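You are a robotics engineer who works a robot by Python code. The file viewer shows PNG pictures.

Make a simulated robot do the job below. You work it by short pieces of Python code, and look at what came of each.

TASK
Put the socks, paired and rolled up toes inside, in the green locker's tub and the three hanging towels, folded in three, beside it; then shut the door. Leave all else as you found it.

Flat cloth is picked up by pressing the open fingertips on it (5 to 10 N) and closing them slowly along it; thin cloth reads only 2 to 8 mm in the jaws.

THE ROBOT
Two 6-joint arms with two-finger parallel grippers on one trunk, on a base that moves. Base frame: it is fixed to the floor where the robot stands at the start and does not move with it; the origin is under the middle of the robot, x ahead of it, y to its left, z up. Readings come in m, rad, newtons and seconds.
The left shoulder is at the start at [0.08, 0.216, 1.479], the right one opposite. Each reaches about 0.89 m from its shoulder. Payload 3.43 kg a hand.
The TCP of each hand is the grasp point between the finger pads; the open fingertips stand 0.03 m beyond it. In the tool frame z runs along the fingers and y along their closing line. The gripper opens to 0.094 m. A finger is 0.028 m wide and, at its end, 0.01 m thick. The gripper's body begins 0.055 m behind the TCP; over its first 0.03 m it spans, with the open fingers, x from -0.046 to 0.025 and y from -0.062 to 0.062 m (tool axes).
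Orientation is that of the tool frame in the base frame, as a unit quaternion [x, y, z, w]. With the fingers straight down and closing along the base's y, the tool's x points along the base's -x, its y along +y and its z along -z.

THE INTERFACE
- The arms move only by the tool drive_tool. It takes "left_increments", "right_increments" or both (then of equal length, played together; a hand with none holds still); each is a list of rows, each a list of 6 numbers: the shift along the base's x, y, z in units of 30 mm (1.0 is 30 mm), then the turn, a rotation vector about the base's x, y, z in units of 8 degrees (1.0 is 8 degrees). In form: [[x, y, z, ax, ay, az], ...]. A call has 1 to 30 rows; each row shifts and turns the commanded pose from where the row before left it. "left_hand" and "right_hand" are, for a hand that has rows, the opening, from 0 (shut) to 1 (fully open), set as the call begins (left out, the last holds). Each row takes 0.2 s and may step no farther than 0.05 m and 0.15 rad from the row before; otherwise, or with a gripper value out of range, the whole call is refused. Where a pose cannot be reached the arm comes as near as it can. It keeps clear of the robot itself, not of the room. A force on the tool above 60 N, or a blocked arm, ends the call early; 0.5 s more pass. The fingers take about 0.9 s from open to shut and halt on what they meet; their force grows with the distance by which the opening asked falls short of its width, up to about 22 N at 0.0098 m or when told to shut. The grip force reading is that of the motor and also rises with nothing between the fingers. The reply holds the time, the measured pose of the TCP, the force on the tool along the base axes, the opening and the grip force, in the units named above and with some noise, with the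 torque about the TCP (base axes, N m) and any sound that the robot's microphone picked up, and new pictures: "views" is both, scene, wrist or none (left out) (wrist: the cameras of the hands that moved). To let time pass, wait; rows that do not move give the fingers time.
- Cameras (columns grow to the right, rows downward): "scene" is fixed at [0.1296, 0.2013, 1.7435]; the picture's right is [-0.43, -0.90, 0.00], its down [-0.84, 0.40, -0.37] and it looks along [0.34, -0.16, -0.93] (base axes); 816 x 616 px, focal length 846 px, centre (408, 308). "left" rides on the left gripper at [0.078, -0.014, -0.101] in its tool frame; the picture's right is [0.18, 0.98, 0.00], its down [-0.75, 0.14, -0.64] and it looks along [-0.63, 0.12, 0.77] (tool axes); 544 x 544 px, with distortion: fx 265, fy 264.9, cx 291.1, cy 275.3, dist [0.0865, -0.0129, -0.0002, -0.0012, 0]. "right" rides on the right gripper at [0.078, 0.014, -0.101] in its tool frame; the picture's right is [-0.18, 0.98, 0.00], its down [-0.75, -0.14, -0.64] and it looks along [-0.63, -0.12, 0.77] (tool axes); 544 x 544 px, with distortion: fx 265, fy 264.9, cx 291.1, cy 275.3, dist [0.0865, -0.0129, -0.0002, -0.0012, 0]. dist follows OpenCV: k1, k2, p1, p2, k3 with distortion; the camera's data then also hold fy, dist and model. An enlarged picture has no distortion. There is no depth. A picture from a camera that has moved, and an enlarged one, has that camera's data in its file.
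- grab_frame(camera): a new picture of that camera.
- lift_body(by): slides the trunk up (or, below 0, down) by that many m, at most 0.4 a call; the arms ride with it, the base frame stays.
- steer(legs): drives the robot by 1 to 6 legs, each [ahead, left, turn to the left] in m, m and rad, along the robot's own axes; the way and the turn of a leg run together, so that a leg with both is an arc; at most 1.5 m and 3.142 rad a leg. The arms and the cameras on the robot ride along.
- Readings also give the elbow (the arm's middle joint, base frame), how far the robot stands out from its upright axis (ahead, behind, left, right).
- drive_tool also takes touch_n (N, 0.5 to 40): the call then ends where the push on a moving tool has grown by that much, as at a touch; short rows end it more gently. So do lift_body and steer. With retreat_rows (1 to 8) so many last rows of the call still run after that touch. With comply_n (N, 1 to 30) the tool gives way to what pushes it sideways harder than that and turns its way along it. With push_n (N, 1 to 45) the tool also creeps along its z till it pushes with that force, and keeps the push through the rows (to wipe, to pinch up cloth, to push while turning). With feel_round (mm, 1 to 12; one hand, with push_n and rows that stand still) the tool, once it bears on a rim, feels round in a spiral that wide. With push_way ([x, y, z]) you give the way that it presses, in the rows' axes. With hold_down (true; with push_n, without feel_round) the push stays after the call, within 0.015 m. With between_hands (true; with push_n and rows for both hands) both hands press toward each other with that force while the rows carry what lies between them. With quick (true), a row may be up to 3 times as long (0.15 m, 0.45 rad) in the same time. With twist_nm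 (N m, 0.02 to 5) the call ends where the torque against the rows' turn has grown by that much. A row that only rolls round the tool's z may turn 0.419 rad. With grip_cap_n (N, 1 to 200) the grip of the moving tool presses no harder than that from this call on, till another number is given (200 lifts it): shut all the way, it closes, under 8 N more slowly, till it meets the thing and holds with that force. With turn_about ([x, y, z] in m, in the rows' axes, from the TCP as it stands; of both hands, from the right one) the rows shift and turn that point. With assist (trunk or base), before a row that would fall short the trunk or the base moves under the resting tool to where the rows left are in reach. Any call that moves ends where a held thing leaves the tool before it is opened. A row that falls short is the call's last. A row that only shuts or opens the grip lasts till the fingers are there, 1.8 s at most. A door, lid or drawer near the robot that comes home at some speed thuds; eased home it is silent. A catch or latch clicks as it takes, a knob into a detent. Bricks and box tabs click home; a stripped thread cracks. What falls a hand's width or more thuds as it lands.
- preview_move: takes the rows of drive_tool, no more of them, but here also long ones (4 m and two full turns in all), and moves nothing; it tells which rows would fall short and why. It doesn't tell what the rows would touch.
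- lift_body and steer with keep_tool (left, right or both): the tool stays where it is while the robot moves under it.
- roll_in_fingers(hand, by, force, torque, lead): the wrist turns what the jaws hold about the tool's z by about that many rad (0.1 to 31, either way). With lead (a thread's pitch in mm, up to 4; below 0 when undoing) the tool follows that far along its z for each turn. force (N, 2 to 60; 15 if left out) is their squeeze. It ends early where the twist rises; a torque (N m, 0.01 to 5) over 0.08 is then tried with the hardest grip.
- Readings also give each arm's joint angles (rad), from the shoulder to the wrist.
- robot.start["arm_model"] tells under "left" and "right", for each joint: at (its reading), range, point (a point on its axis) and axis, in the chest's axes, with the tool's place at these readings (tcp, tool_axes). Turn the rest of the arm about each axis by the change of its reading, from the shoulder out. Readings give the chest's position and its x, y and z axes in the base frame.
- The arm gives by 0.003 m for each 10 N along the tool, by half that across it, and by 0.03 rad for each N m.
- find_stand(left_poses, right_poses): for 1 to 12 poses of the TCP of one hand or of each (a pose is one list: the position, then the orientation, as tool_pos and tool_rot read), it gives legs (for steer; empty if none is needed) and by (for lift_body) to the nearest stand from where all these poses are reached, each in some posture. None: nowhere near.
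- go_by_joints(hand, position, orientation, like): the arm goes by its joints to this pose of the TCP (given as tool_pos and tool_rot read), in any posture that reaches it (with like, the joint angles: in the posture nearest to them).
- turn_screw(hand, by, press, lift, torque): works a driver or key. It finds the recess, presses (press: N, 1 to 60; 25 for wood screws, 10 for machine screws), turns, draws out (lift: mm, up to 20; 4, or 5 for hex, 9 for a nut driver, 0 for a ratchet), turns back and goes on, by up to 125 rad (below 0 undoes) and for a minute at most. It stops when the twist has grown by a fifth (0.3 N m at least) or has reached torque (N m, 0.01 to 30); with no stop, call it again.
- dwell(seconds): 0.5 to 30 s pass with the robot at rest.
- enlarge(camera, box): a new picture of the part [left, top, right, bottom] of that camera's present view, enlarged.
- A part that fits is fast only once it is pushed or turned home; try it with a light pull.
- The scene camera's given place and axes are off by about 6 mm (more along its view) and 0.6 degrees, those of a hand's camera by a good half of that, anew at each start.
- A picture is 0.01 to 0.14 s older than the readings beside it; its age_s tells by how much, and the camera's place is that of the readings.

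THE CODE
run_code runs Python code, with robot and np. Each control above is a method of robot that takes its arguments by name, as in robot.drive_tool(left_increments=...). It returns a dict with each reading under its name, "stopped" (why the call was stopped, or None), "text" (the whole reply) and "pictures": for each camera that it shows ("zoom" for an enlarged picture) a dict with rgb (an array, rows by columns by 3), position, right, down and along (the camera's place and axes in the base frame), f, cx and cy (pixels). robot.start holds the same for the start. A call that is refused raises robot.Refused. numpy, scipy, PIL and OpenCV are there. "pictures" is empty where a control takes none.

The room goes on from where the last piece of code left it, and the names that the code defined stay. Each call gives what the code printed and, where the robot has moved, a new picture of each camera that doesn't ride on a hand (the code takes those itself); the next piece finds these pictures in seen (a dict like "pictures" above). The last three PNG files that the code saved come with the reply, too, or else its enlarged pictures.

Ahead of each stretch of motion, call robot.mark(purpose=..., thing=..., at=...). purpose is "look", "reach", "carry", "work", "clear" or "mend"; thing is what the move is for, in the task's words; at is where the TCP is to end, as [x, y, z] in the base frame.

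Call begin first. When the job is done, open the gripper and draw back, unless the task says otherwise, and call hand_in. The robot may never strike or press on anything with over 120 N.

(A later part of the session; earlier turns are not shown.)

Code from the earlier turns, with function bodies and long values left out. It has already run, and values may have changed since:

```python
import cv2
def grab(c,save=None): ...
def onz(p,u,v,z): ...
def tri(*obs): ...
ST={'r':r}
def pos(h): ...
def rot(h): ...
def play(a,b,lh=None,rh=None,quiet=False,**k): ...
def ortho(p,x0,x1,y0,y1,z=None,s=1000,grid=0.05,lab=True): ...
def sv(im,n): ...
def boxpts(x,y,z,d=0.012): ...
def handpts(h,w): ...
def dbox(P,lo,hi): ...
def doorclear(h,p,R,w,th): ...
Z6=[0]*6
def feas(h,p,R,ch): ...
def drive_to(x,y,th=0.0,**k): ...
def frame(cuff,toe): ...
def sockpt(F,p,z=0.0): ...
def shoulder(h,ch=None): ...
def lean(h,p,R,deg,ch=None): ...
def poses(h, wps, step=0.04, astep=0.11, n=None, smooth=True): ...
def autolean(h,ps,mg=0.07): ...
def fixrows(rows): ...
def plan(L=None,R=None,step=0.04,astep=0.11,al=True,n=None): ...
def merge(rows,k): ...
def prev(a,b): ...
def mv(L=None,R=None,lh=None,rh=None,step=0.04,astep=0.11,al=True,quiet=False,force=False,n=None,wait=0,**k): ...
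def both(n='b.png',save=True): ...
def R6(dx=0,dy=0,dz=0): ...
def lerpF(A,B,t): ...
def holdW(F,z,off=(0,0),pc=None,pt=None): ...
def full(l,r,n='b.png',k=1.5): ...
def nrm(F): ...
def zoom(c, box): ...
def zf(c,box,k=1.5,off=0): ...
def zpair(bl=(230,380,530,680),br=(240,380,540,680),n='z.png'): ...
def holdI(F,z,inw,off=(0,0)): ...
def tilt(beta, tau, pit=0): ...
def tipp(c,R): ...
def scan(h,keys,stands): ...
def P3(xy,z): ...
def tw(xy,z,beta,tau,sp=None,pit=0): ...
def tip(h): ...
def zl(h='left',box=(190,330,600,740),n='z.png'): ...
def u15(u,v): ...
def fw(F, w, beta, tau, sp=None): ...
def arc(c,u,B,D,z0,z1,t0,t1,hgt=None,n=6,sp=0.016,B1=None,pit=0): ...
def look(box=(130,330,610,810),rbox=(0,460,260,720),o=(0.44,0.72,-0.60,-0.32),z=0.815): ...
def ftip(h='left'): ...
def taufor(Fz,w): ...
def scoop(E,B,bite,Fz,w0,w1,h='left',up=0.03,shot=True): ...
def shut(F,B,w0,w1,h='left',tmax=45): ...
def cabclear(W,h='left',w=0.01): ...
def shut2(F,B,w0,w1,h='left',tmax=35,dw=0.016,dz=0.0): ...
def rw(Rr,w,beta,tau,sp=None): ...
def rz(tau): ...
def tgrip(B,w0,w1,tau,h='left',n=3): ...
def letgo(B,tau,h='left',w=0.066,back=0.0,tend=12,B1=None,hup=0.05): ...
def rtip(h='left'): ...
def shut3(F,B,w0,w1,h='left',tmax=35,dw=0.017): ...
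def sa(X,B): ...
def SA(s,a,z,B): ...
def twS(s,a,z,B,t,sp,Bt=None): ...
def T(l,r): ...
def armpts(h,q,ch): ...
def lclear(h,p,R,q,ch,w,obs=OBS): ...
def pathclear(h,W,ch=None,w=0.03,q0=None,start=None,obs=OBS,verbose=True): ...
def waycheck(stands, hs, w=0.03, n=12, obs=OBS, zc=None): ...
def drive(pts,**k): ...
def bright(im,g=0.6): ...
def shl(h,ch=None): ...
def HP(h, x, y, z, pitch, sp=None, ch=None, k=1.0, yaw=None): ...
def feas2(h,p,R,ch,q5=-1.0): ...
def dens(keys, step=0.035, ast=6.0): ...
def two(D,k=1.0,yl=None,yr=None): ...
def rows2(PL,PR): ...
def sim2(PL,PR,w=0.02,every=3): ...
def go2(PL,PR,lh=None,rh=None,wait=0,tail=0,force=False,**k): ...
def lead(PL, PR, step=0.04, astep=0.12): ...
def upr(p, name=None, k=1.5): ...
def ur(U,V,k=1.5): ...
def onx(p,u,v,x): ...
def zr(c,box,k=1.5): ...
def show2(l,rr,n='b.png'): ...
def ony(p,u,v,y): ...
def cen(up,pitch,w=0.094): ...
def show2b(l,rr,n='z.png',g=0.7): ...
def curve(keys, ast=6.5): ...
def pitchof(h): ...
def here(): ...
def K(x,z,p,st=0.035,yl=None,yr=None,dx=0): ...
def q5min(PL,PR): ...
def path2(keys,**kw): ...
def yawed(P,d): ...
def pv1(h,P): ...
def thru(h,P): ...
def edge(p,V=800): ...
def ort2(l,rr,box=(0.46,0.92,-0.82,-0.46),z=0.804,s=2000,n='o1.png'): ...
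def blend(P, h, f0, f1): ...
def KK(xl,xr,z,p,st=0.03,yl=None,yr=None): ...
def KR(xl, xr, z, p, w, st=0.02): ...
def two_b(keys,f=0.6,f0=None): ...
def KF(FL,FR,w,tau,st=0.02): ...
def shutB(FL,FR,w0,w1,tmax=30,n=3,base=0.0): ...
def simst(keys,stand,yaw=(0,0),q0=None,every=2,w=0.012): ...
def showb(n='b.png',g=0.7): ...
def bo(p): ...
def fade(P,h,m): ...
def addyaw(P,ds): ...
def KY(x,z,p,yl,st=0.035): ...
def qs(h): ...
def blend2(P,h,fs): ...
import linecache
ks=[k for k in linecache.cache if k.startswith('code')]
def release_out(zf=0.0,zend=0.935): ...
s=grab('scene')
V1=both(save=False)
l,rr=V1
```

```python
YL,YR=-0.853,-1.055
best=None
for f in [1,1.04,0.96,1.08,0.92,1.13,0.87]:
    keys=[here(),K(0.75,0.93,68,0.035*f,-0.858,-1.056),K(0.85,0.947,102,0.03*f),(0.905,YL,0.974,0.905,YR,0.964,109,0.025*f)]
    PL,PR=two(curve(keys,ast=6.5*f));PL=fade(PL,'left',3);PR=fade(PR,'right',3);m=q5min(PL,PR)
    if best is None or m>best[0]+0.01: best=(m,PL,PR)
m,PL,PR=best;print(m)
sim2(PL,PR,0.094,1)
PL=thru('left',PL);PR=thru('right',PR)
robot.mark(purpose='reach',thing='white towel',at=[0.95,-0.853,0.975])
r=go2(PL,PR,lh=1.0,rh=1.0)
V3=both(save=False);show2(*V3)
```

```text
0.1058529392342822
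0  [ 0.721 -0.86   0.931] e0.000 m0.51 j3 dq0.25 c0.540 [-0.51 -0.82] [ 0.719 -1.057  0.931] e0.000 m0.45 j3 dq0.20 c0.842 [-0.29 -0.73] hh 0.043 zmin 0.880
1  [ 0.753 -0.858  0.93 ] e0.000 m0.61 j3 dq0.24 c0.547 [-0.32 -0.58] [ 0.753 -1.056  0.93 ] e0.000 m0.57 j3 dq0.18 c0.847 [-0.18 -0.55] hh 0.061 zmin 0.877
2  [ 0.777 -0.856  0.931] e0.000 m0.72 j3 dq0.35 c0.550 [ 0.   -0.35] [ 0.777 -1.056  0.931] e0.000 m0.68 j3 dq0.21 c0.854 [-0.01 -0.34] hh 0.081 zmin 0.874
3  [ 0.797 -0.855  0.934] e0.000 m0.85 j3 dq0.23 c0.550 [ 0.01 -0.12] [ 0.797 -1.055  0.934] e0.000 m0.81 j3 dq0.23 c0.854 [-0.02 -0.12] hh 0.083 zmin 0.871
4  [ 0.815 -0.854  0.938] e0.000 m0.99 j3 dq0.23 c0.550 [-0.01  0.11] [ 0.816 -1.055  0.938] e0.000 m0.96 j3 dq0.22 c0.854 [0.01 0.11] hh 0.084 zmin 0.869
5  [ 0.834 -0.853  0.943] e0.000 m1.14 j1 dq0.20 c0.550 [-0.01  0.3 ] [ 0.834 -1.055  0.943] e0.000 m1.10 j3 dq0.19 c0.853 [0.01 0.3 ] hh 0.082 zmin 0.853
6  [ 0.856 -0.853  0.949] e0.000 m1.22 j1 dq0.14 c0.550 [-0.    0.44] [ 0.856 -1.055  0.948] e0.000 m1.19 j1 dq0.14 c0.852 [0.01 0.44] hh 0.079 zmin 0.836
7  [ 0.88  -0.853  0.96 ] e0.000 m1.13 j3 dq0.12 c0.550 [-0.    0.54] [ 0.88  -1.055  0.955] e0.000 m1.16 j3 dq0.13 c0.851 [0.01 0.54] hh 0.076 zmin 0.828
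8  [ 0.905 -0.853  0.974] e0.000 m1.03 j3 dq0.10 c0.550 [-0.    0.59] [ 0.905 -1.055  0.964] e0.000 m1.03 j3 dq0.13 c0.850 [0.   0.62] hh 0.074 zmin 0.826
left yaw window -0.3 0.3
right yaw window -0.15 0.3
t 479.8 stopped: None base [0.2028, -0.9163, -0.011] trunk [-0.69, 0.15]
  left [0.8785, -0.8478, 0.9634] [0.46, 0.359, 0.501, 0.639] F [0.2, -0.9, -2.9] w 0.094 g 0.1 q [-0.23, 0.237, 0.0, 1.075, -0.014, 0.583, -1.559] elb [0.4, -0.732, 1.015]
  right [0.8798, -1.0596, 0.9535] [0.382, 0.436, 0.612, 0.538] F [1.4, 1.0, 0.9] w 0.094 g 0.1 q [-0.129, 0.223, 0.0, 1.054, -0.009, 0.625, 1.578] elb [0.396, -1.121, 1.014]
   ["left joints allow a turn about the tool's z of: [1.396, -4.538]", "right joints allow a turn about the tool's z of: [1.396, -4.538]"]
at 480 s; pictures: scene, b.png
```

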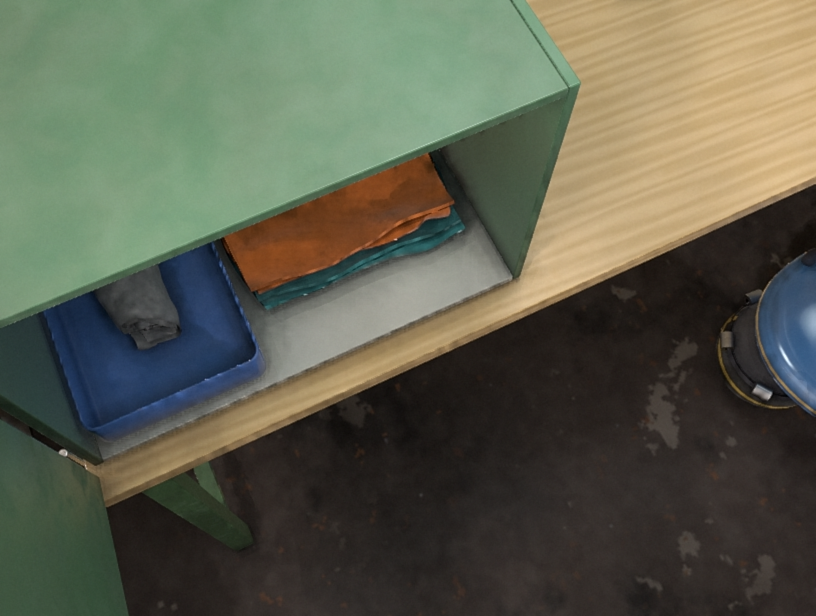

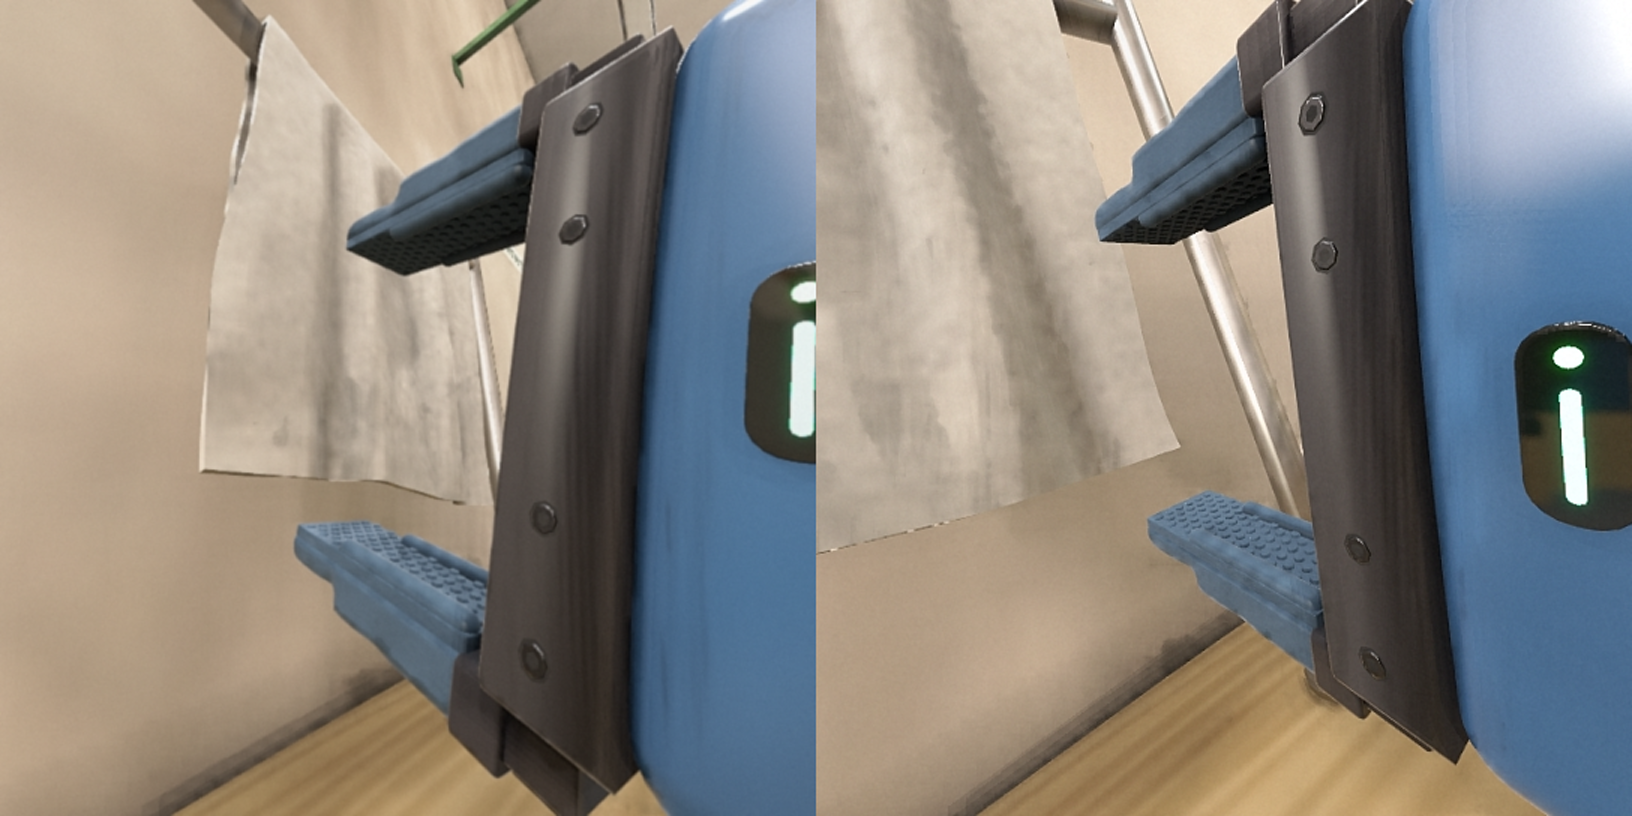

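```python
print(tri((V1[0],*ur(193,168)),(V3[0],*ur(201,471))))
print(tri((V1[1],*ur(166,177)),(V3[1],*ur(1181-816,447))))
print(tri((V3[0],*ur(490,505)),(V3[1],*ur(1181-816,447))))
for x in (0.945,0.955,0.965,0.975): print(x,np.round(onx(V3[0],*ur(201,471),x),4),np.round(onx(V3[0],*ur(265,473),x),4),np.round(onx(V3[1],*ur(365,447),x),4),np.round(onx(V3[1],*ur(290,471),x),4))
print('bracket',np.round(onx(V3[0],*ur(457,68),1.10),3))
```

```text
(array([ 0.9666, -0.8357,  0.9471]), [0.0012, 0.0012])
(array([ 0.9624, -1.0726,  0.9371]), [0.0002, 0.0002])
(array([ 0.954 , -1.0694,  0.9349]), [0.0019, 0.0019])
0.945 [ 0.945  -0.8248  0.9422] [ 0.945  -0.8492  0.9429] [ 0.945  -1.0656  0.9366] [ 0.945  -1.0312  0.9379]
0.955 [ 0.955  -0.8302  0.944 ] [ 0.955  -0.8563  0.9447] [ 0.955  -1.0697  0.9368] [ 0.955  -1.0333  0.9382]
0.965 [ 0.965  -0.8356  0.9459] [ 0.965  -0.8634  0.9466] [ 0.965  -1.0739  0.9371] [ 0.965  -1.0354  0.9384]
0.975 [ 0.975  -0.8409  0.9477] [ 0.975  -0.8706  0.9485] [ 0.975  -1.078   0.9373] [ 0.975  -1.0376  0.9387]
bracket [ 1.1   -1.56   2.216]
at 480 s; pictures: none, as the robot has not moved
```

```python
YL,YR=-0.854,-1.055
keys=[here(),(0.947,YL,0.979,0.945,YR,0.968,110,0.022),(0.977,YL,0.984,0.974,YR,0.973,111,0.016),(0.981,YL,0.994,0.978,YR,0.984,113,0.01)]
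PL,PR=two(curve(keys));sim2(PL,PR,0.094,1)
r=go2(PL,PR)
V4=both(save=False);show2(*V4)
a=zr('right',(250,160,530,600));b=zr('left',(240,180,520,620))
sv(np.hstack([cv2.resize(bright(np.rot90(x['rgb'],1).copy(),1.0),(700,1100),interpolation=cv2.INTER_CUBIC) for x in (b,a)]),'z.png')
```

```text
0  [ 0.929 -0.854  0.976] e0.000 m0.92 j3 dq0.12 c0.552 [0.   0.64] [ 0.929 -1.055  0.966] e0.000 m0.91 j3 dq0.11 c0.850 [-0.    0.66] hh 0.071 zmin 0.825
1  [ 0.949 -0.854  0.979] e0.000 m0.80 j3 dq0.12 c0.553 [0.   0.69] [ 0.947 -1.055  0.968] e0.000 m0.80 j3 dq0.11 c0.849 [-0.    0.71] hh 0.070 zmin 0.825
2  [ 0.968 -0.854  0.982] e0.000 m0.65 j3 dq0.14 c0.554 [0.   0.75] [ 0.965 -1.055  0.97 ] e0.000 m0.67 j3 dq0.13 c0.849 [-0.    0.77] hh 0.069 zmin 0.826
3  [ 0.978 -0.854  0.985] e0.000 m0.55 j3 dq0.11 c0.555 [0.   0.81] [ 0.975 -1.055  0.974] e0.000 m0.57 j3 dq0.10 c0.848 [-0.    0.82] hh 0.069 zmin 0.826
4  [ 0.981 -0.854  0.994] e0.000 m0.50 j3 dq0.05 c0.555 [0.   0.86] [ 0.978 -1.055  0.984] e0.000 m0.53 j3 dq0.04 c0.848 [-0.    0.86] hh 0.068 zmin 0.829
t 481.3 stopped: None base [0.2027, -0.9163, -0.011] trunk [-0.69, 0.15]
  left [0.9533, -0.8484, 0.9829] [0.428, 0.345, 0.526, 0.649] F [2.1, -2.7, -4.5] w 0.094 g 0.2 q [-0.208, 0.581, 0.0, 0.531, 0.002, 0.867, -1.576] elb [0.507, -0.752, 1.076]
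  right [0.9494, -1.0584, 0.9719] [0.368, 0.412, 0.622, 0.555] F [0.6, 2.1, 0.1] w 0.094 g 0.0 q [-0.12, 0.532, 0.0, 0.583, 0.002, 0.855, 1.569] elb [0.495, -1.11, 1.065]
   ["left joints allow a turn about the tool's z of: [1.396, -4.538]", "right joints allow a turn about the tool's z of: [1.396, -4.538]"]
at 482 s; pictures: scene, b.png, z.png
```

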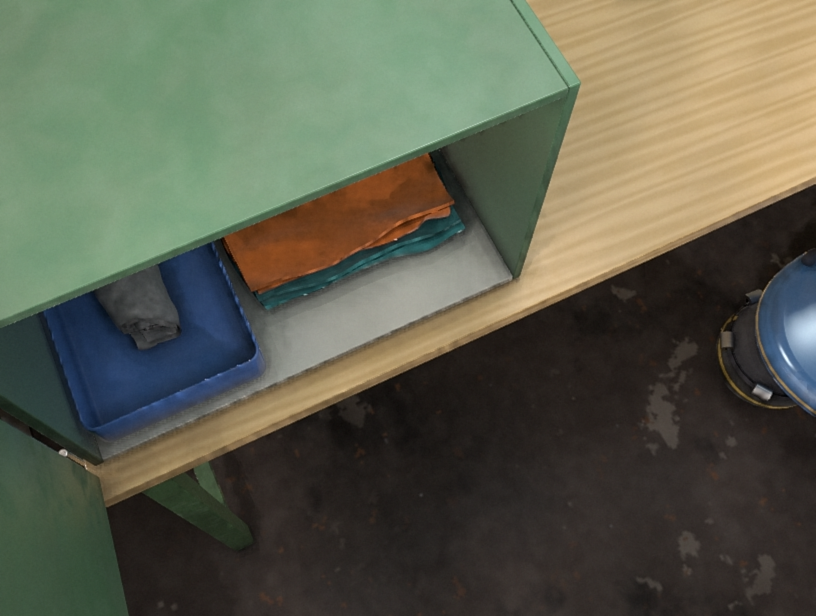

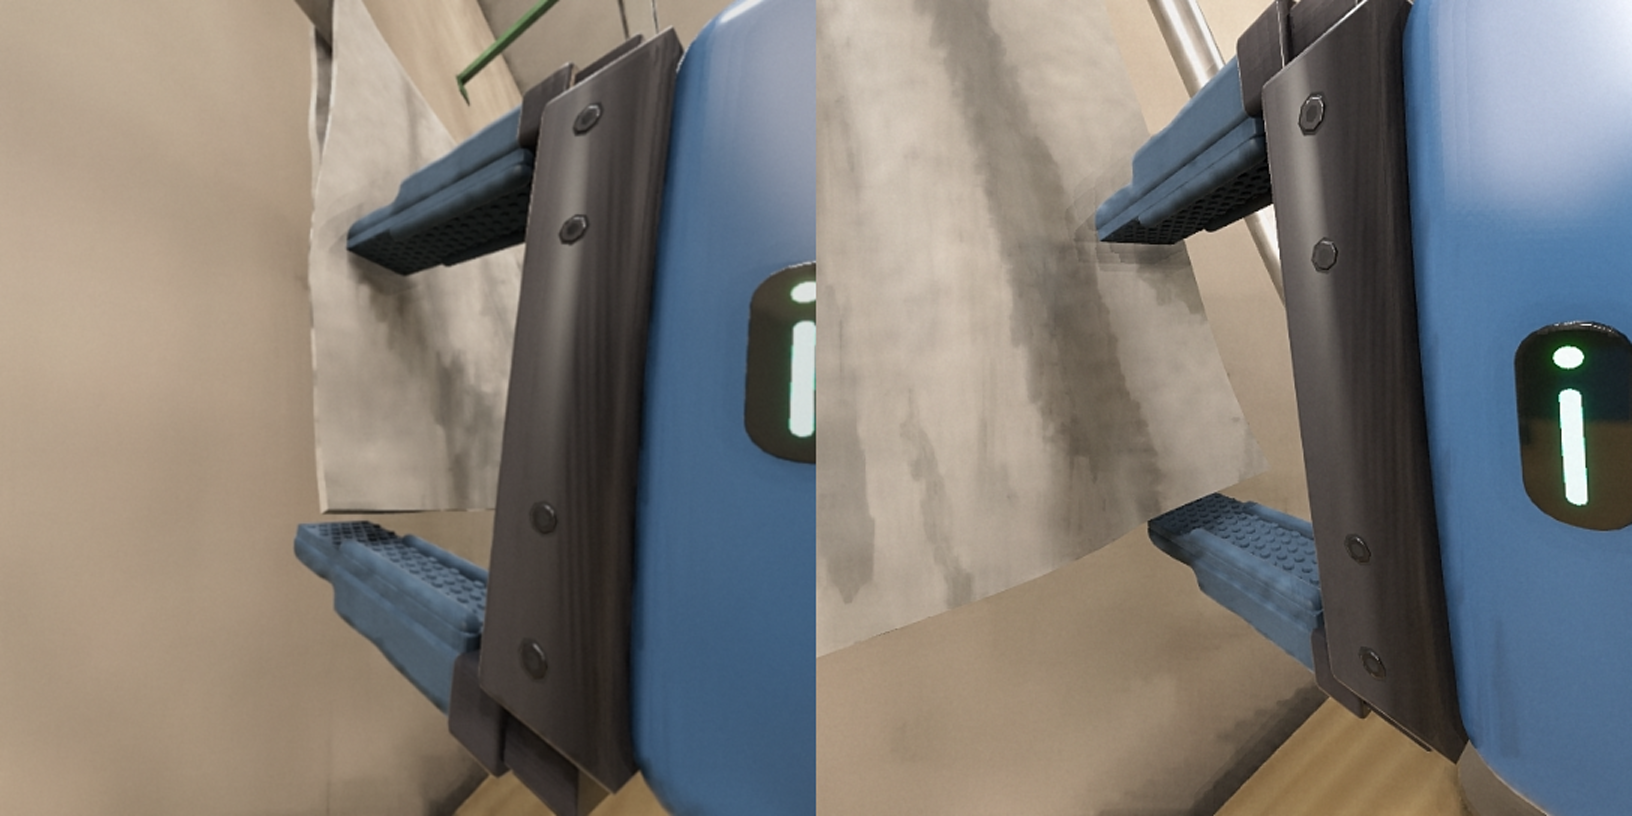

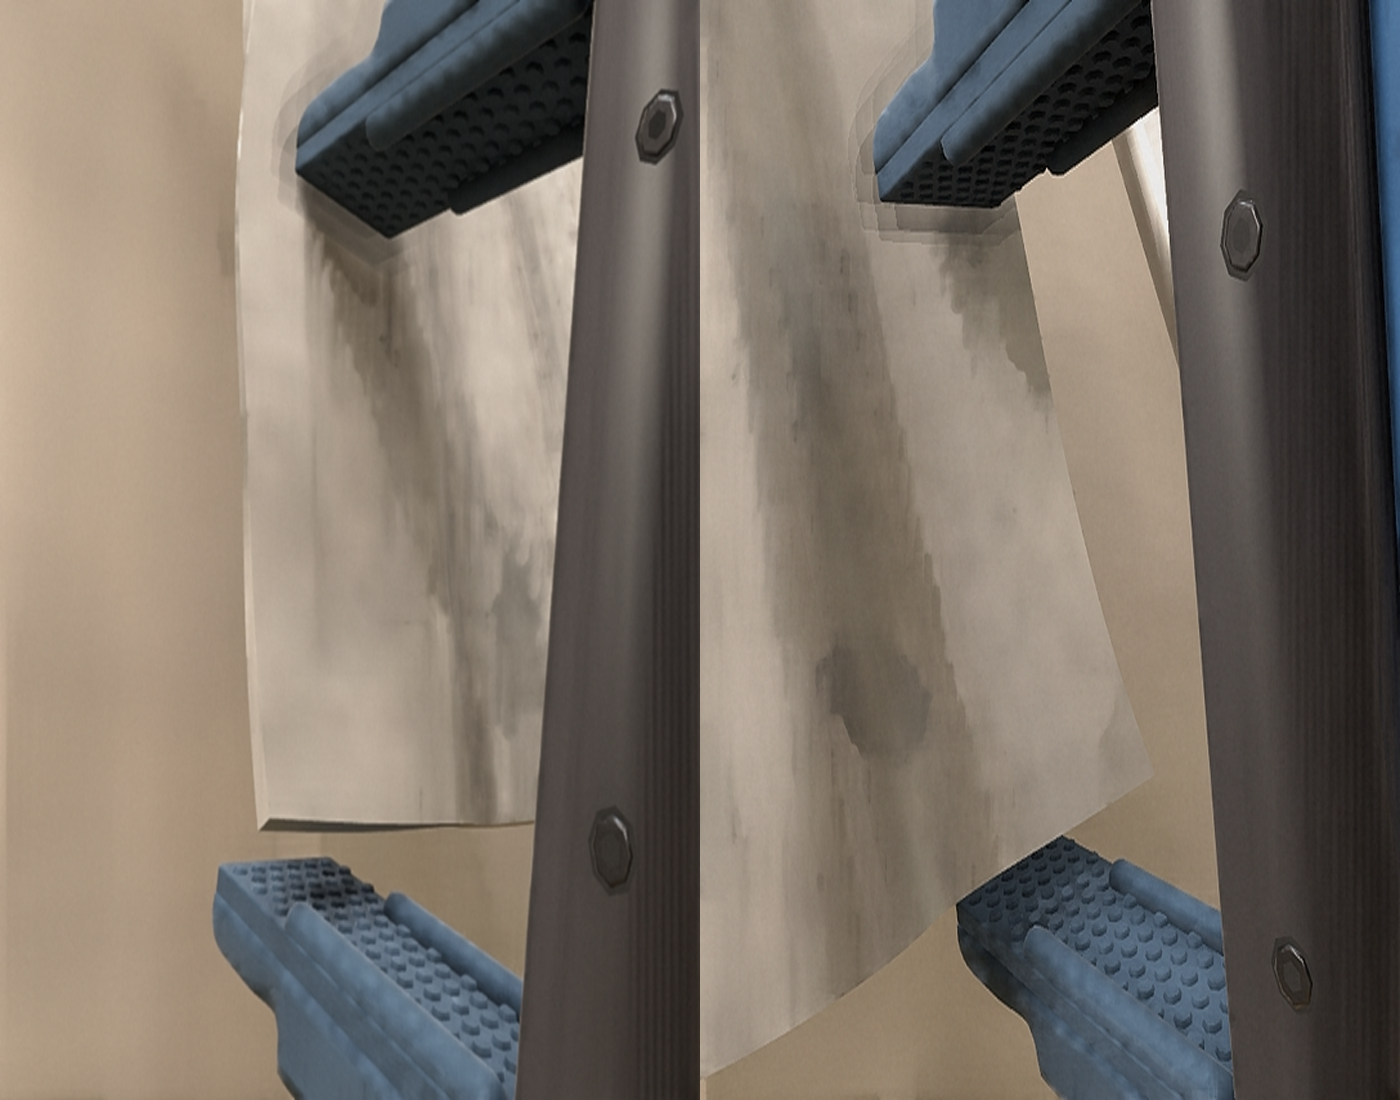

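```python
a=[Z6,Z6]+[[0,0,-0.002/0.03,0,0,0]]*3+[Z6];b=[Z6,Z6]+[[0,0,-0.0025/0.03,0,0,0]]*3+[Z6]
r=play(a,b,0.0,0.0)
V6=both(save=False);show2(*V6)
```

```text
t 485.9 stopped: None base [0.2028, -0.9163, -0.011] trunk [-0.69, 0.15]
  left [0.954, -0.8479, 0.976] [0.429, 0.346, 0.526, 0.648] F [1.6, -0.8, -5.4] w 0.0069 g 22.0 q [-0.206, 0.614, 0.0, 0.445, 0.0, 0.916, -1.574] elb [0.516, -0.754, 1.084]
  right [0.9501, -1.0582, 0.9647] [0.37, 0.413, 0.621, 0.554] F [2.6, 2.4, 1.7] w 0.0078 g 22.2 q [-0.12, 0.562, 0.0, 0.503, 0.002, 0.901, 1.571] elb [0.504, -1.109, 1.072]
   ["left joints allow a turn about the tool's z of: [1.396, -4.538]", "right joints allow a turn about the tool's z of: [1.396, -4.538]"]
at 486 s; pictures: scene, b.png
```

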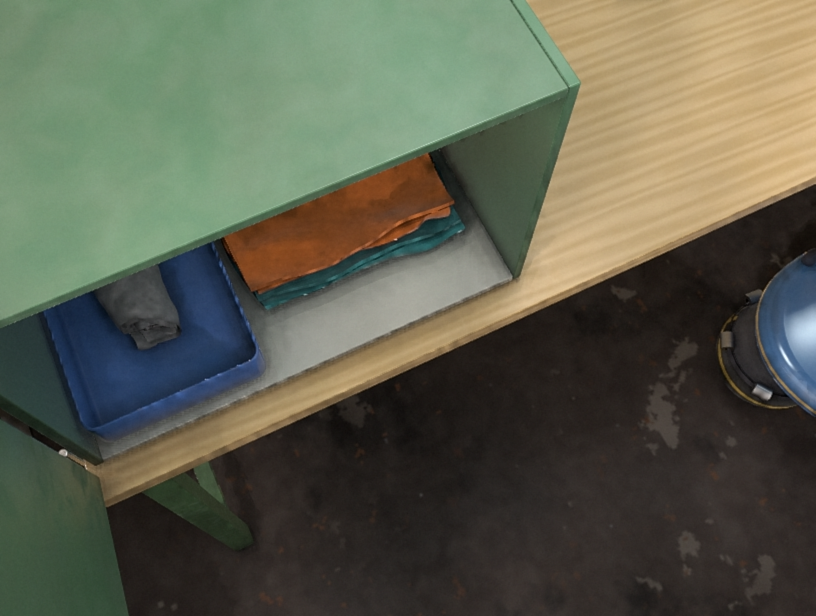

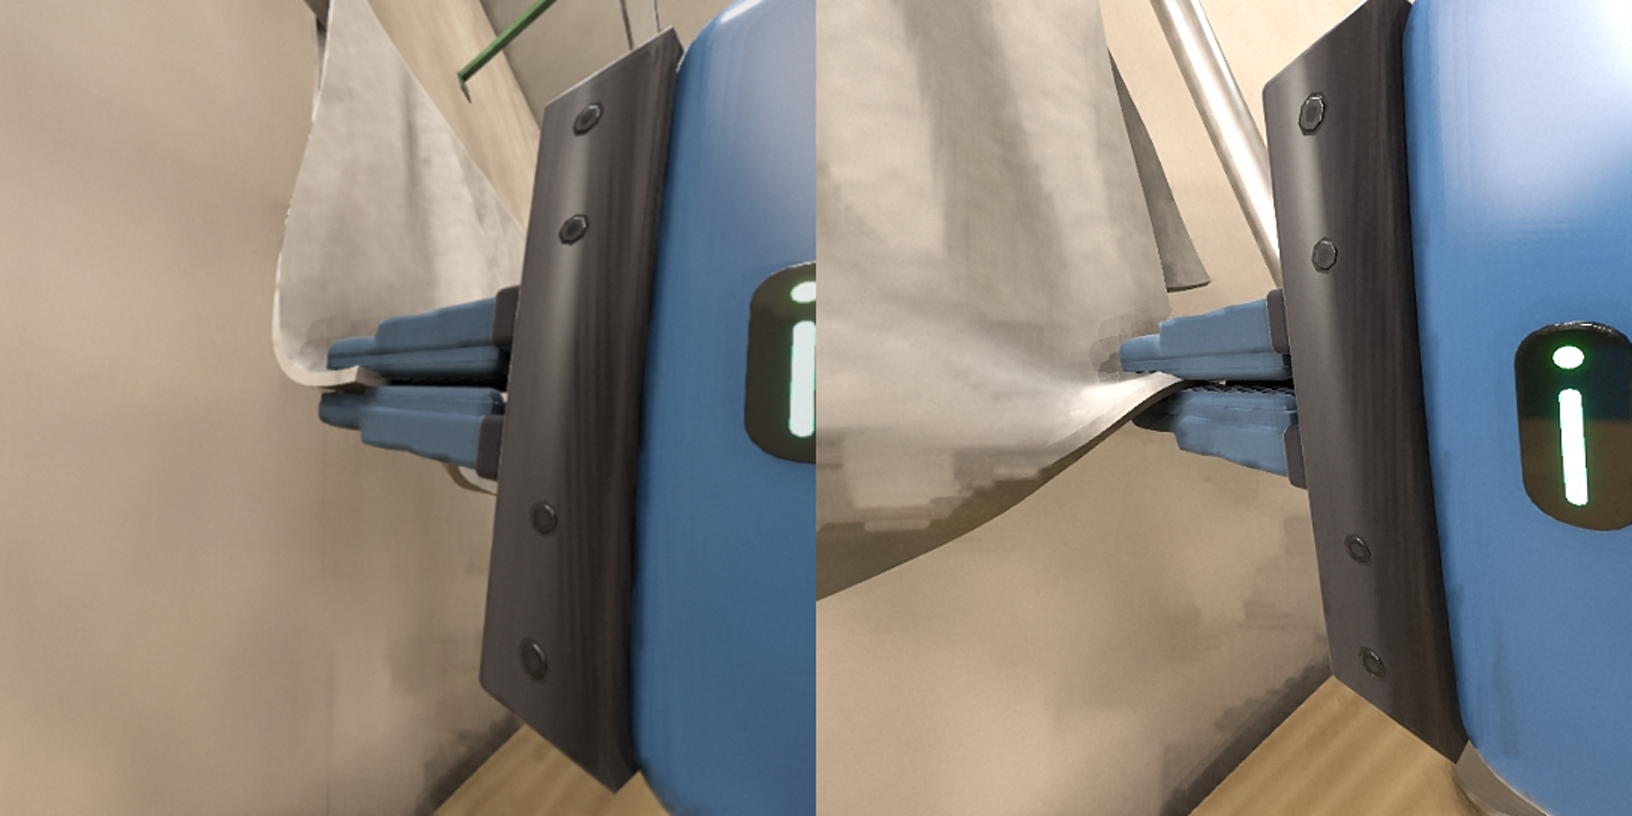

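```python
YL,YR=-0.852,-1.053
keys=[here(),K(0.925,1.00,104,.022),K(0.845,1.12,92),K(0.815,1.30,86,.04),K(0.79,1.50,92,.04),K(0.745,1.72,106)]
keys=[k if len(k)>7 else k+(0.035,) for k in keys]
PL,PR=path2(keys)
sim2(PL,PR,0.01,3)
PL=thru('left',PL);PR=thru('right',PR)
robot.mark(purpose='carry',thing='white towel',at=[0.72,-0.85,1.71])
r=go2(PL,PR)
V7=both(save=False);show2(*V7)
```

```text
q5min 0.092 n 23
0  [ 0.959 -0.853  0.99 ] e0.000 m0.83 j3 dq0.26 c0.553 [0.   0.64] [ 0.958 -1.054  0.981] e0.000 m0.84 j3 dq0.28 c0.848 [-0.    0.65] hh 0.070 zmin 0.841
3  [ 0.896 -0.852  1.024] e0.000 m1.05 j3 dq0.21 c0.551 [0.   0.11] [ 0.896 -1.053  1.028] e0.000 m1.01 j3 dq0.21 c0.850 [-0.    0.09] hh 0.076 zmin 0.928
6  [ 0.843 -0.852  1.126] e0.000 m0.52 j3 dq0.18 c0.551 [-0.   -0.48] [ 0.843 -1.053  1.126] e0.000 m0.49 j3 dq0.18 c0.852 [ 0.   -0.48] hh 0.082 zmin 1.060
9  [ 0.823 -0.852  1.242] e0.000 m0.24 j3 dq0.19 c0.553 [-0.   -1.03] [ 0.823 -1.053  1.242] e0.000 m0.21 j3 dq0.19 c0.855 [ 0.   -1.04] hh 0.083 zmin 1.185
12  [ 0.807 -0.852  1.363] e0.000 m0.14 j3 dq0.12 c0.561 [-0.   -1.46] [ 0.807 -1.053  1.363] e0.000 m0.10 j3 dq0.12 c0.873 [ 0.   -1.49] hh 0.084 zmin 1.305
15  [ 0.793 -0.852  1.481] e0.000 m0.17 j3 dq0.11 c0.570 [-0.   -1.69] [ 0.793 -1.053  1.481] e0.000 m0.13 j3 dq0.11 c0.902 [ 0.   -1.73] hh 0.087 zmin 1.416
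18  [ 0.775 -0.852  1.588] e0.000 m0.22 j5 dq0.09 c0.576 [-0.   -1.79] [ 0.775 -1.053  1.588] e0.000 m0.18 j5 dq0.09 c0.904 [ 0.   -1.83] hh 0.088 zmin 1.507
21  [ 0.753 -0.852  1.689] e0.000 m0.24 j5 dq0.07 c0.577 [-0.   -1.77] [ 0.753 -1.053  1.689] e0.000 m0.19 j5 dq0.07 c0.909 [ 0.   -1.81] hh 0.089 zmin 1.575
22  [ 0.745 -0.852  1.72 ] e0.000 m0.26 j5 dq0.06 c0.577 [-0.   -1.74] [ 0.745 -1.053  1.72 ] e0.000 m0.22 j5 dq0.06 c0.911 [ 0.   -1.79] hh 0.089 zmin 1.595
left yaw window -0.45 -0.0
right yaw window -0.15 0.45
t 491.2 stopped: None base [0.2027, -0.9163, -0.011] trunk [-0.69, 0.15]
  left [0.7172, -0.8431, 1.7127] [0.484, 0.357, 0.47, 0.647] F [0.6, 0.7, -4.9] w 0.0069 g 21.9 q [-0.307, 1.457, 0.0, 2.138, -0.005, -1.742, -1.567] elb [0.629, -0.816, 1.354]
  right [0.7162, -1.0576, 1.7119] [0.385, 0.461, 0.611, 0.515] F [1.1, 3.2, -0.1] w 0.0077 g 21.5 q [-0.183, 1.468, 0.0, 2.173, -0.003, -1.785, 1.566] elb [0.639, -1.07, 1.358]
   ["left joints allow a turn about the tool's z of: [1.396, -4.538]", "right joints allow a turn about the tool's z of: [1.396, -4.538]"]
at 491 s; pictures: scene, b.png
```

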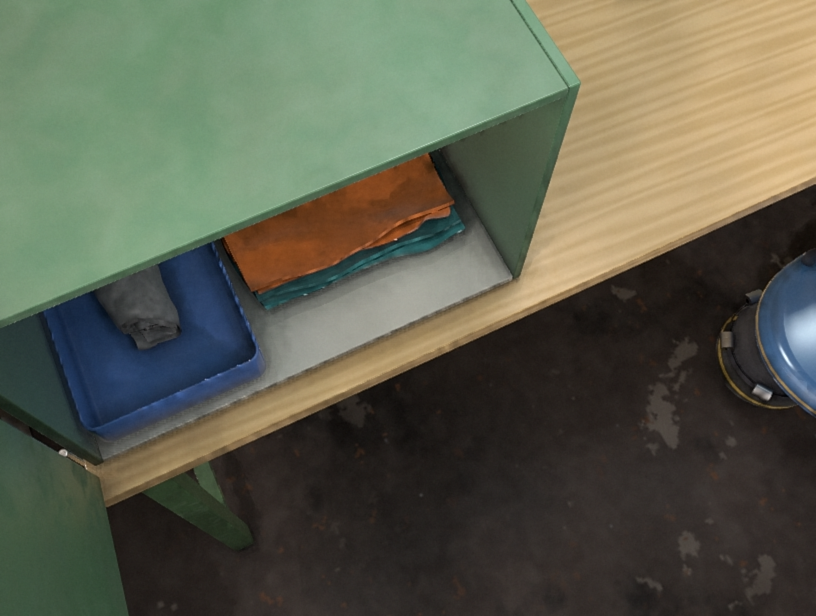

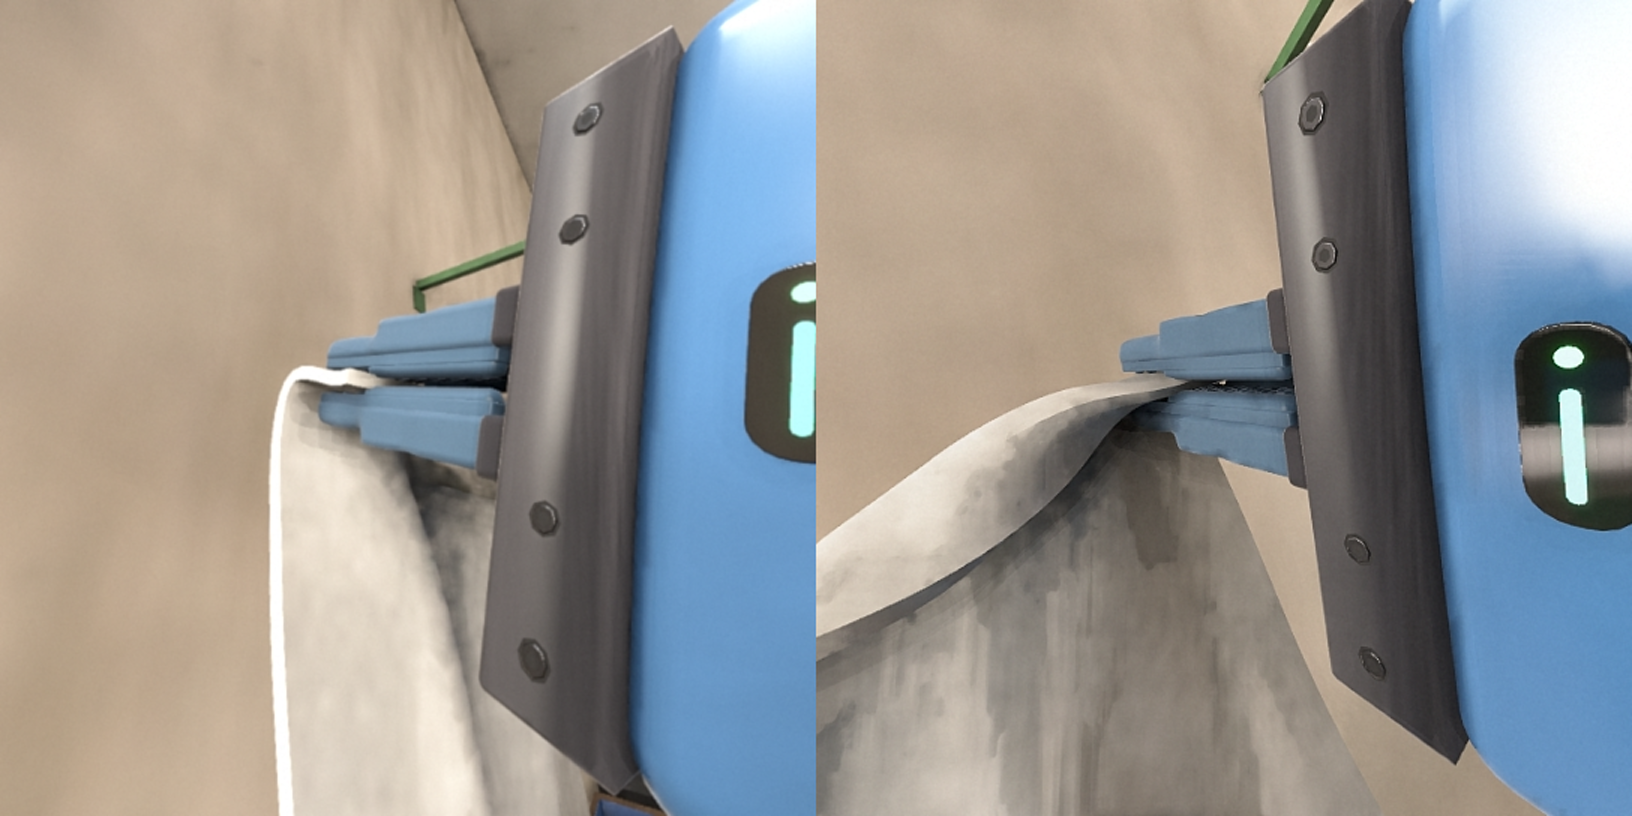

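```python
YL,YR=-0.838,-1.055
keys=[here(),K(0.80,1.55,93),K(0.86,1.41,82),K(0.878,1.365,80,0.025)]
PL,PR=two(curve(keys));sim2(PL,PR,0.01,4)
robot.mark(purpose='carry',thing='white towel',at=[0.85,-0.835,1.37])
r=go2(PL,PR)
V8=both(save=False);show2(*V8)
```

```text
0  [ 0.754 -0.848  1.689] e0.000 m0.24 j5 dq0.07 c0.577 [-0.   -1.76] [ 0.754 -1.053  1.688] e0.000 m0.20 j5 dq0.07 c0.909 [ 0.   -1.81] hh 0.092 zmin 1.574
4  [ 0.795 -0.838  1.563] e0.000 m0.25 j5 dq0.07 c0.572 [-0.   -1.76] [ 0.795 -1.055  1.563] e0.000 m0.22 j5 dq0.07 c0.907 [ 0.   -1.79] hh 0.098 zmin 1.490
8  [ 0.849 -0.838  1.436] e0.000 m0.32 j3 dq0.06 c0.564 [-0.   -1.64] [ 0.849 -1.055  1.436] e0.000 m0.29 j3 dq0.06 c0.893 [ 0.   -1.66] hh 0.092 zmin 1.384
11  [ 0.878 -0.838  1.365] e0.000 m0.38 j3 dq0.05 c0.559 [-0.   -1.49] [ 0.878 -1.055  1.365] e0.000 m0.36 j3 dq0.05 c0.875 [ 0.   -1.51] hh 0.089 zmin 1.319
t 494.7 stopped: None base [0.2028, -0.9163, -0.011] trunk [-0.69, 0.15]
  left [0.8491, -0.8318, 1.3697] [0.599, 0.477, 0.402, 0.503] F [-1.4, -0.4, -5.4] w 0.0069 g 21.7 q [-0.215, 0.705, 0.0, 2.185, 0.003, -1.492, -1.573] elb [0.54, -0.761, 1.107]
  right [0.8484, -1.0587, 1.3704] [0.504, 0.575, 0.488, 0.421] F [1.6, 1.7, -0.5] w 0.0077 g 21.7 q [-0.136, 0.698, 0.0, 2.211, 0.007, -1.508, 1.578] elb [0.539, -1.101, 1.105]
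   ["left joints allow a turn about the tool's z of: [1.396, -4.538]", "right joints allow a turn about the tool's z of: [1.396, -4.538]"]
at 495 s; pictures: scene, b.png
```

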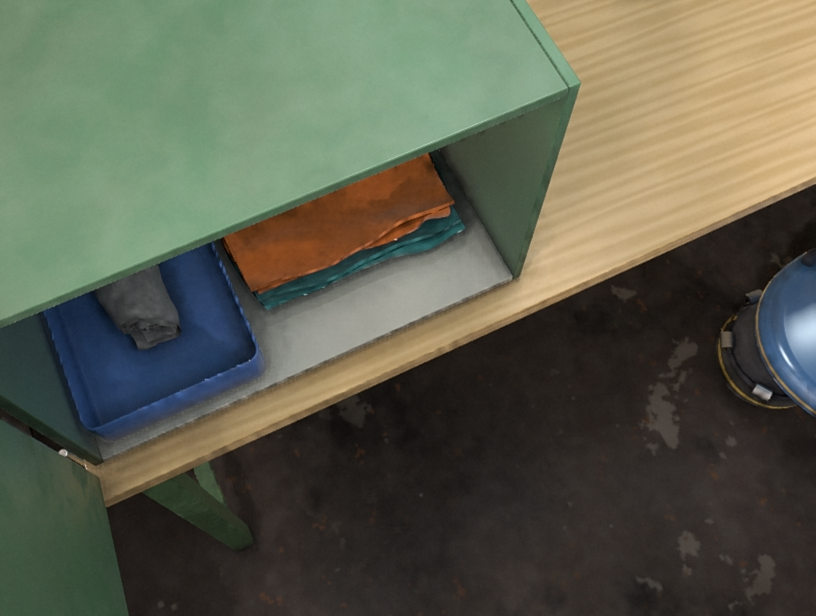

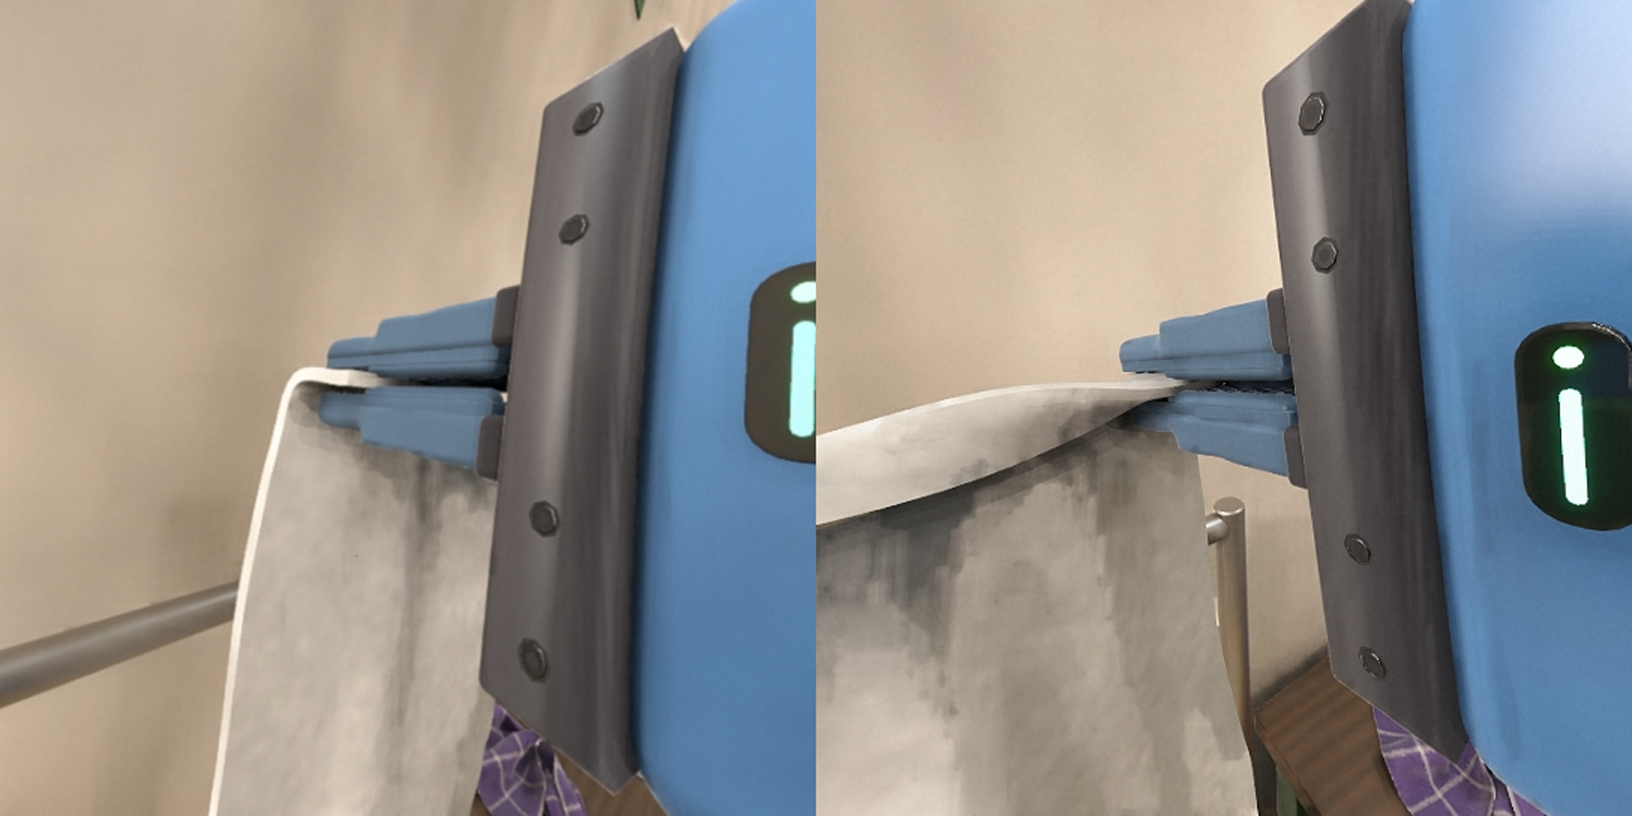

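```python
robot.mark(purpose='work',thing='white towel',at=[0.51,-0.83,1.0])
keys2=[here(),K(0.866,1.33,82,0.025),K(0.78,1.24,91),K(0.675,1.125,94,0.035,-0.839,-1.054),K(0.585,1.038,82,0.035,-0.840,-1.053),K(0.535,0.987,66,0.03,-0.8405,-1.0525)]
PL2,PR2=two(curve(keys2));sim2(PL2,PR2,0.01,4)
r=go2(PL2,PR2)
V9=both(save=False);show2(*V9)
ort2(*V9,box=(0.50,0.94,-1.14,-0.76))
```

```text
0  [ 0.871 -0.838  1.342] e0.000 m0.35 j3 dq0.08 c0.557 [-0.   -1.42] [ 0.871 -1.055  1.342] e0.000 m0.32 j3 dq0.08 c0.870 [ 0.   -1.44] hh 0.089 zmin 1.294
4  [ 0.785 -0.838  1.245] e0.000 m0.13 j3 dq0.14 c0.552 [-0.   -0.95] [ 0.785 -1.055  1.245] e0.000 m0.10 j3 dq0.15 c0.857 [ 0.   -0.96] hh 0.100 zmin 1.181
8  [ 0.693 -0.839  1.144] e0.000 m0.12 j3 dq0.13 c0.552 [-0.   -0.43] [ 0.693 -1.054  1.144] e0.000 m0.09 j3 dq0.14 c0.860 [ 0.   -0.42] hh 0.110 zmin 1.072
12  [ 0.595 -0.84   1.048] e0.000 m0.12 j3 dq0.07 c0.548 [ 0.   -0.25] [ 0.595 -1.053  1.048] e0.000 m0.11 j3 dq0.08 c0.866 [ 0.01 -0.21] hh 0.127 zmin 0.995
15  [ 0.535 -0.84   0.987] e0.000 m0.06 j3 dq0.14 c0.538 [ 0.   -0.51] [ 0.535 -1.052  0.987] e0.000 m0.04 j3 dq0.13 c0.869 [ 0.01 -0.45] hh 0.127 zmin 0.965
t 499.2 stopped: None base [0.2028, -0.9163, -0.011] trunk [-0.69, 0.15]
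  left [0.5107, -0.8273, 0.9995] [0.721, 0.429, 0.276, 0.468] F [0.5, -2.9, -4.1] w 0.0069 g 22.1 q [-0.482, -0.848, 0.0, 2.51, 0.026, -0.511, -1.593] elb [0.064, -0.588, 1.092]
  right [0.5095, -1.061, 0.9986] [0.494, 0.68, 0.437, 0.321] F [-0.3, 3.9, 1.0] w 0.0076 g 22.2 q [-0.328, -0.916, 0.0, 2.522, -0.03, -0.461, 1.597] elb [0.029, -1.219, 1.109]
   ["left joints allow a turn about the tool's z of: [1.396, -4.538]", "right joints allow a turn about the tool's z of: [1.396, -4.712]"]
at 499 s; pictures: scene, b.png, o1.png
```

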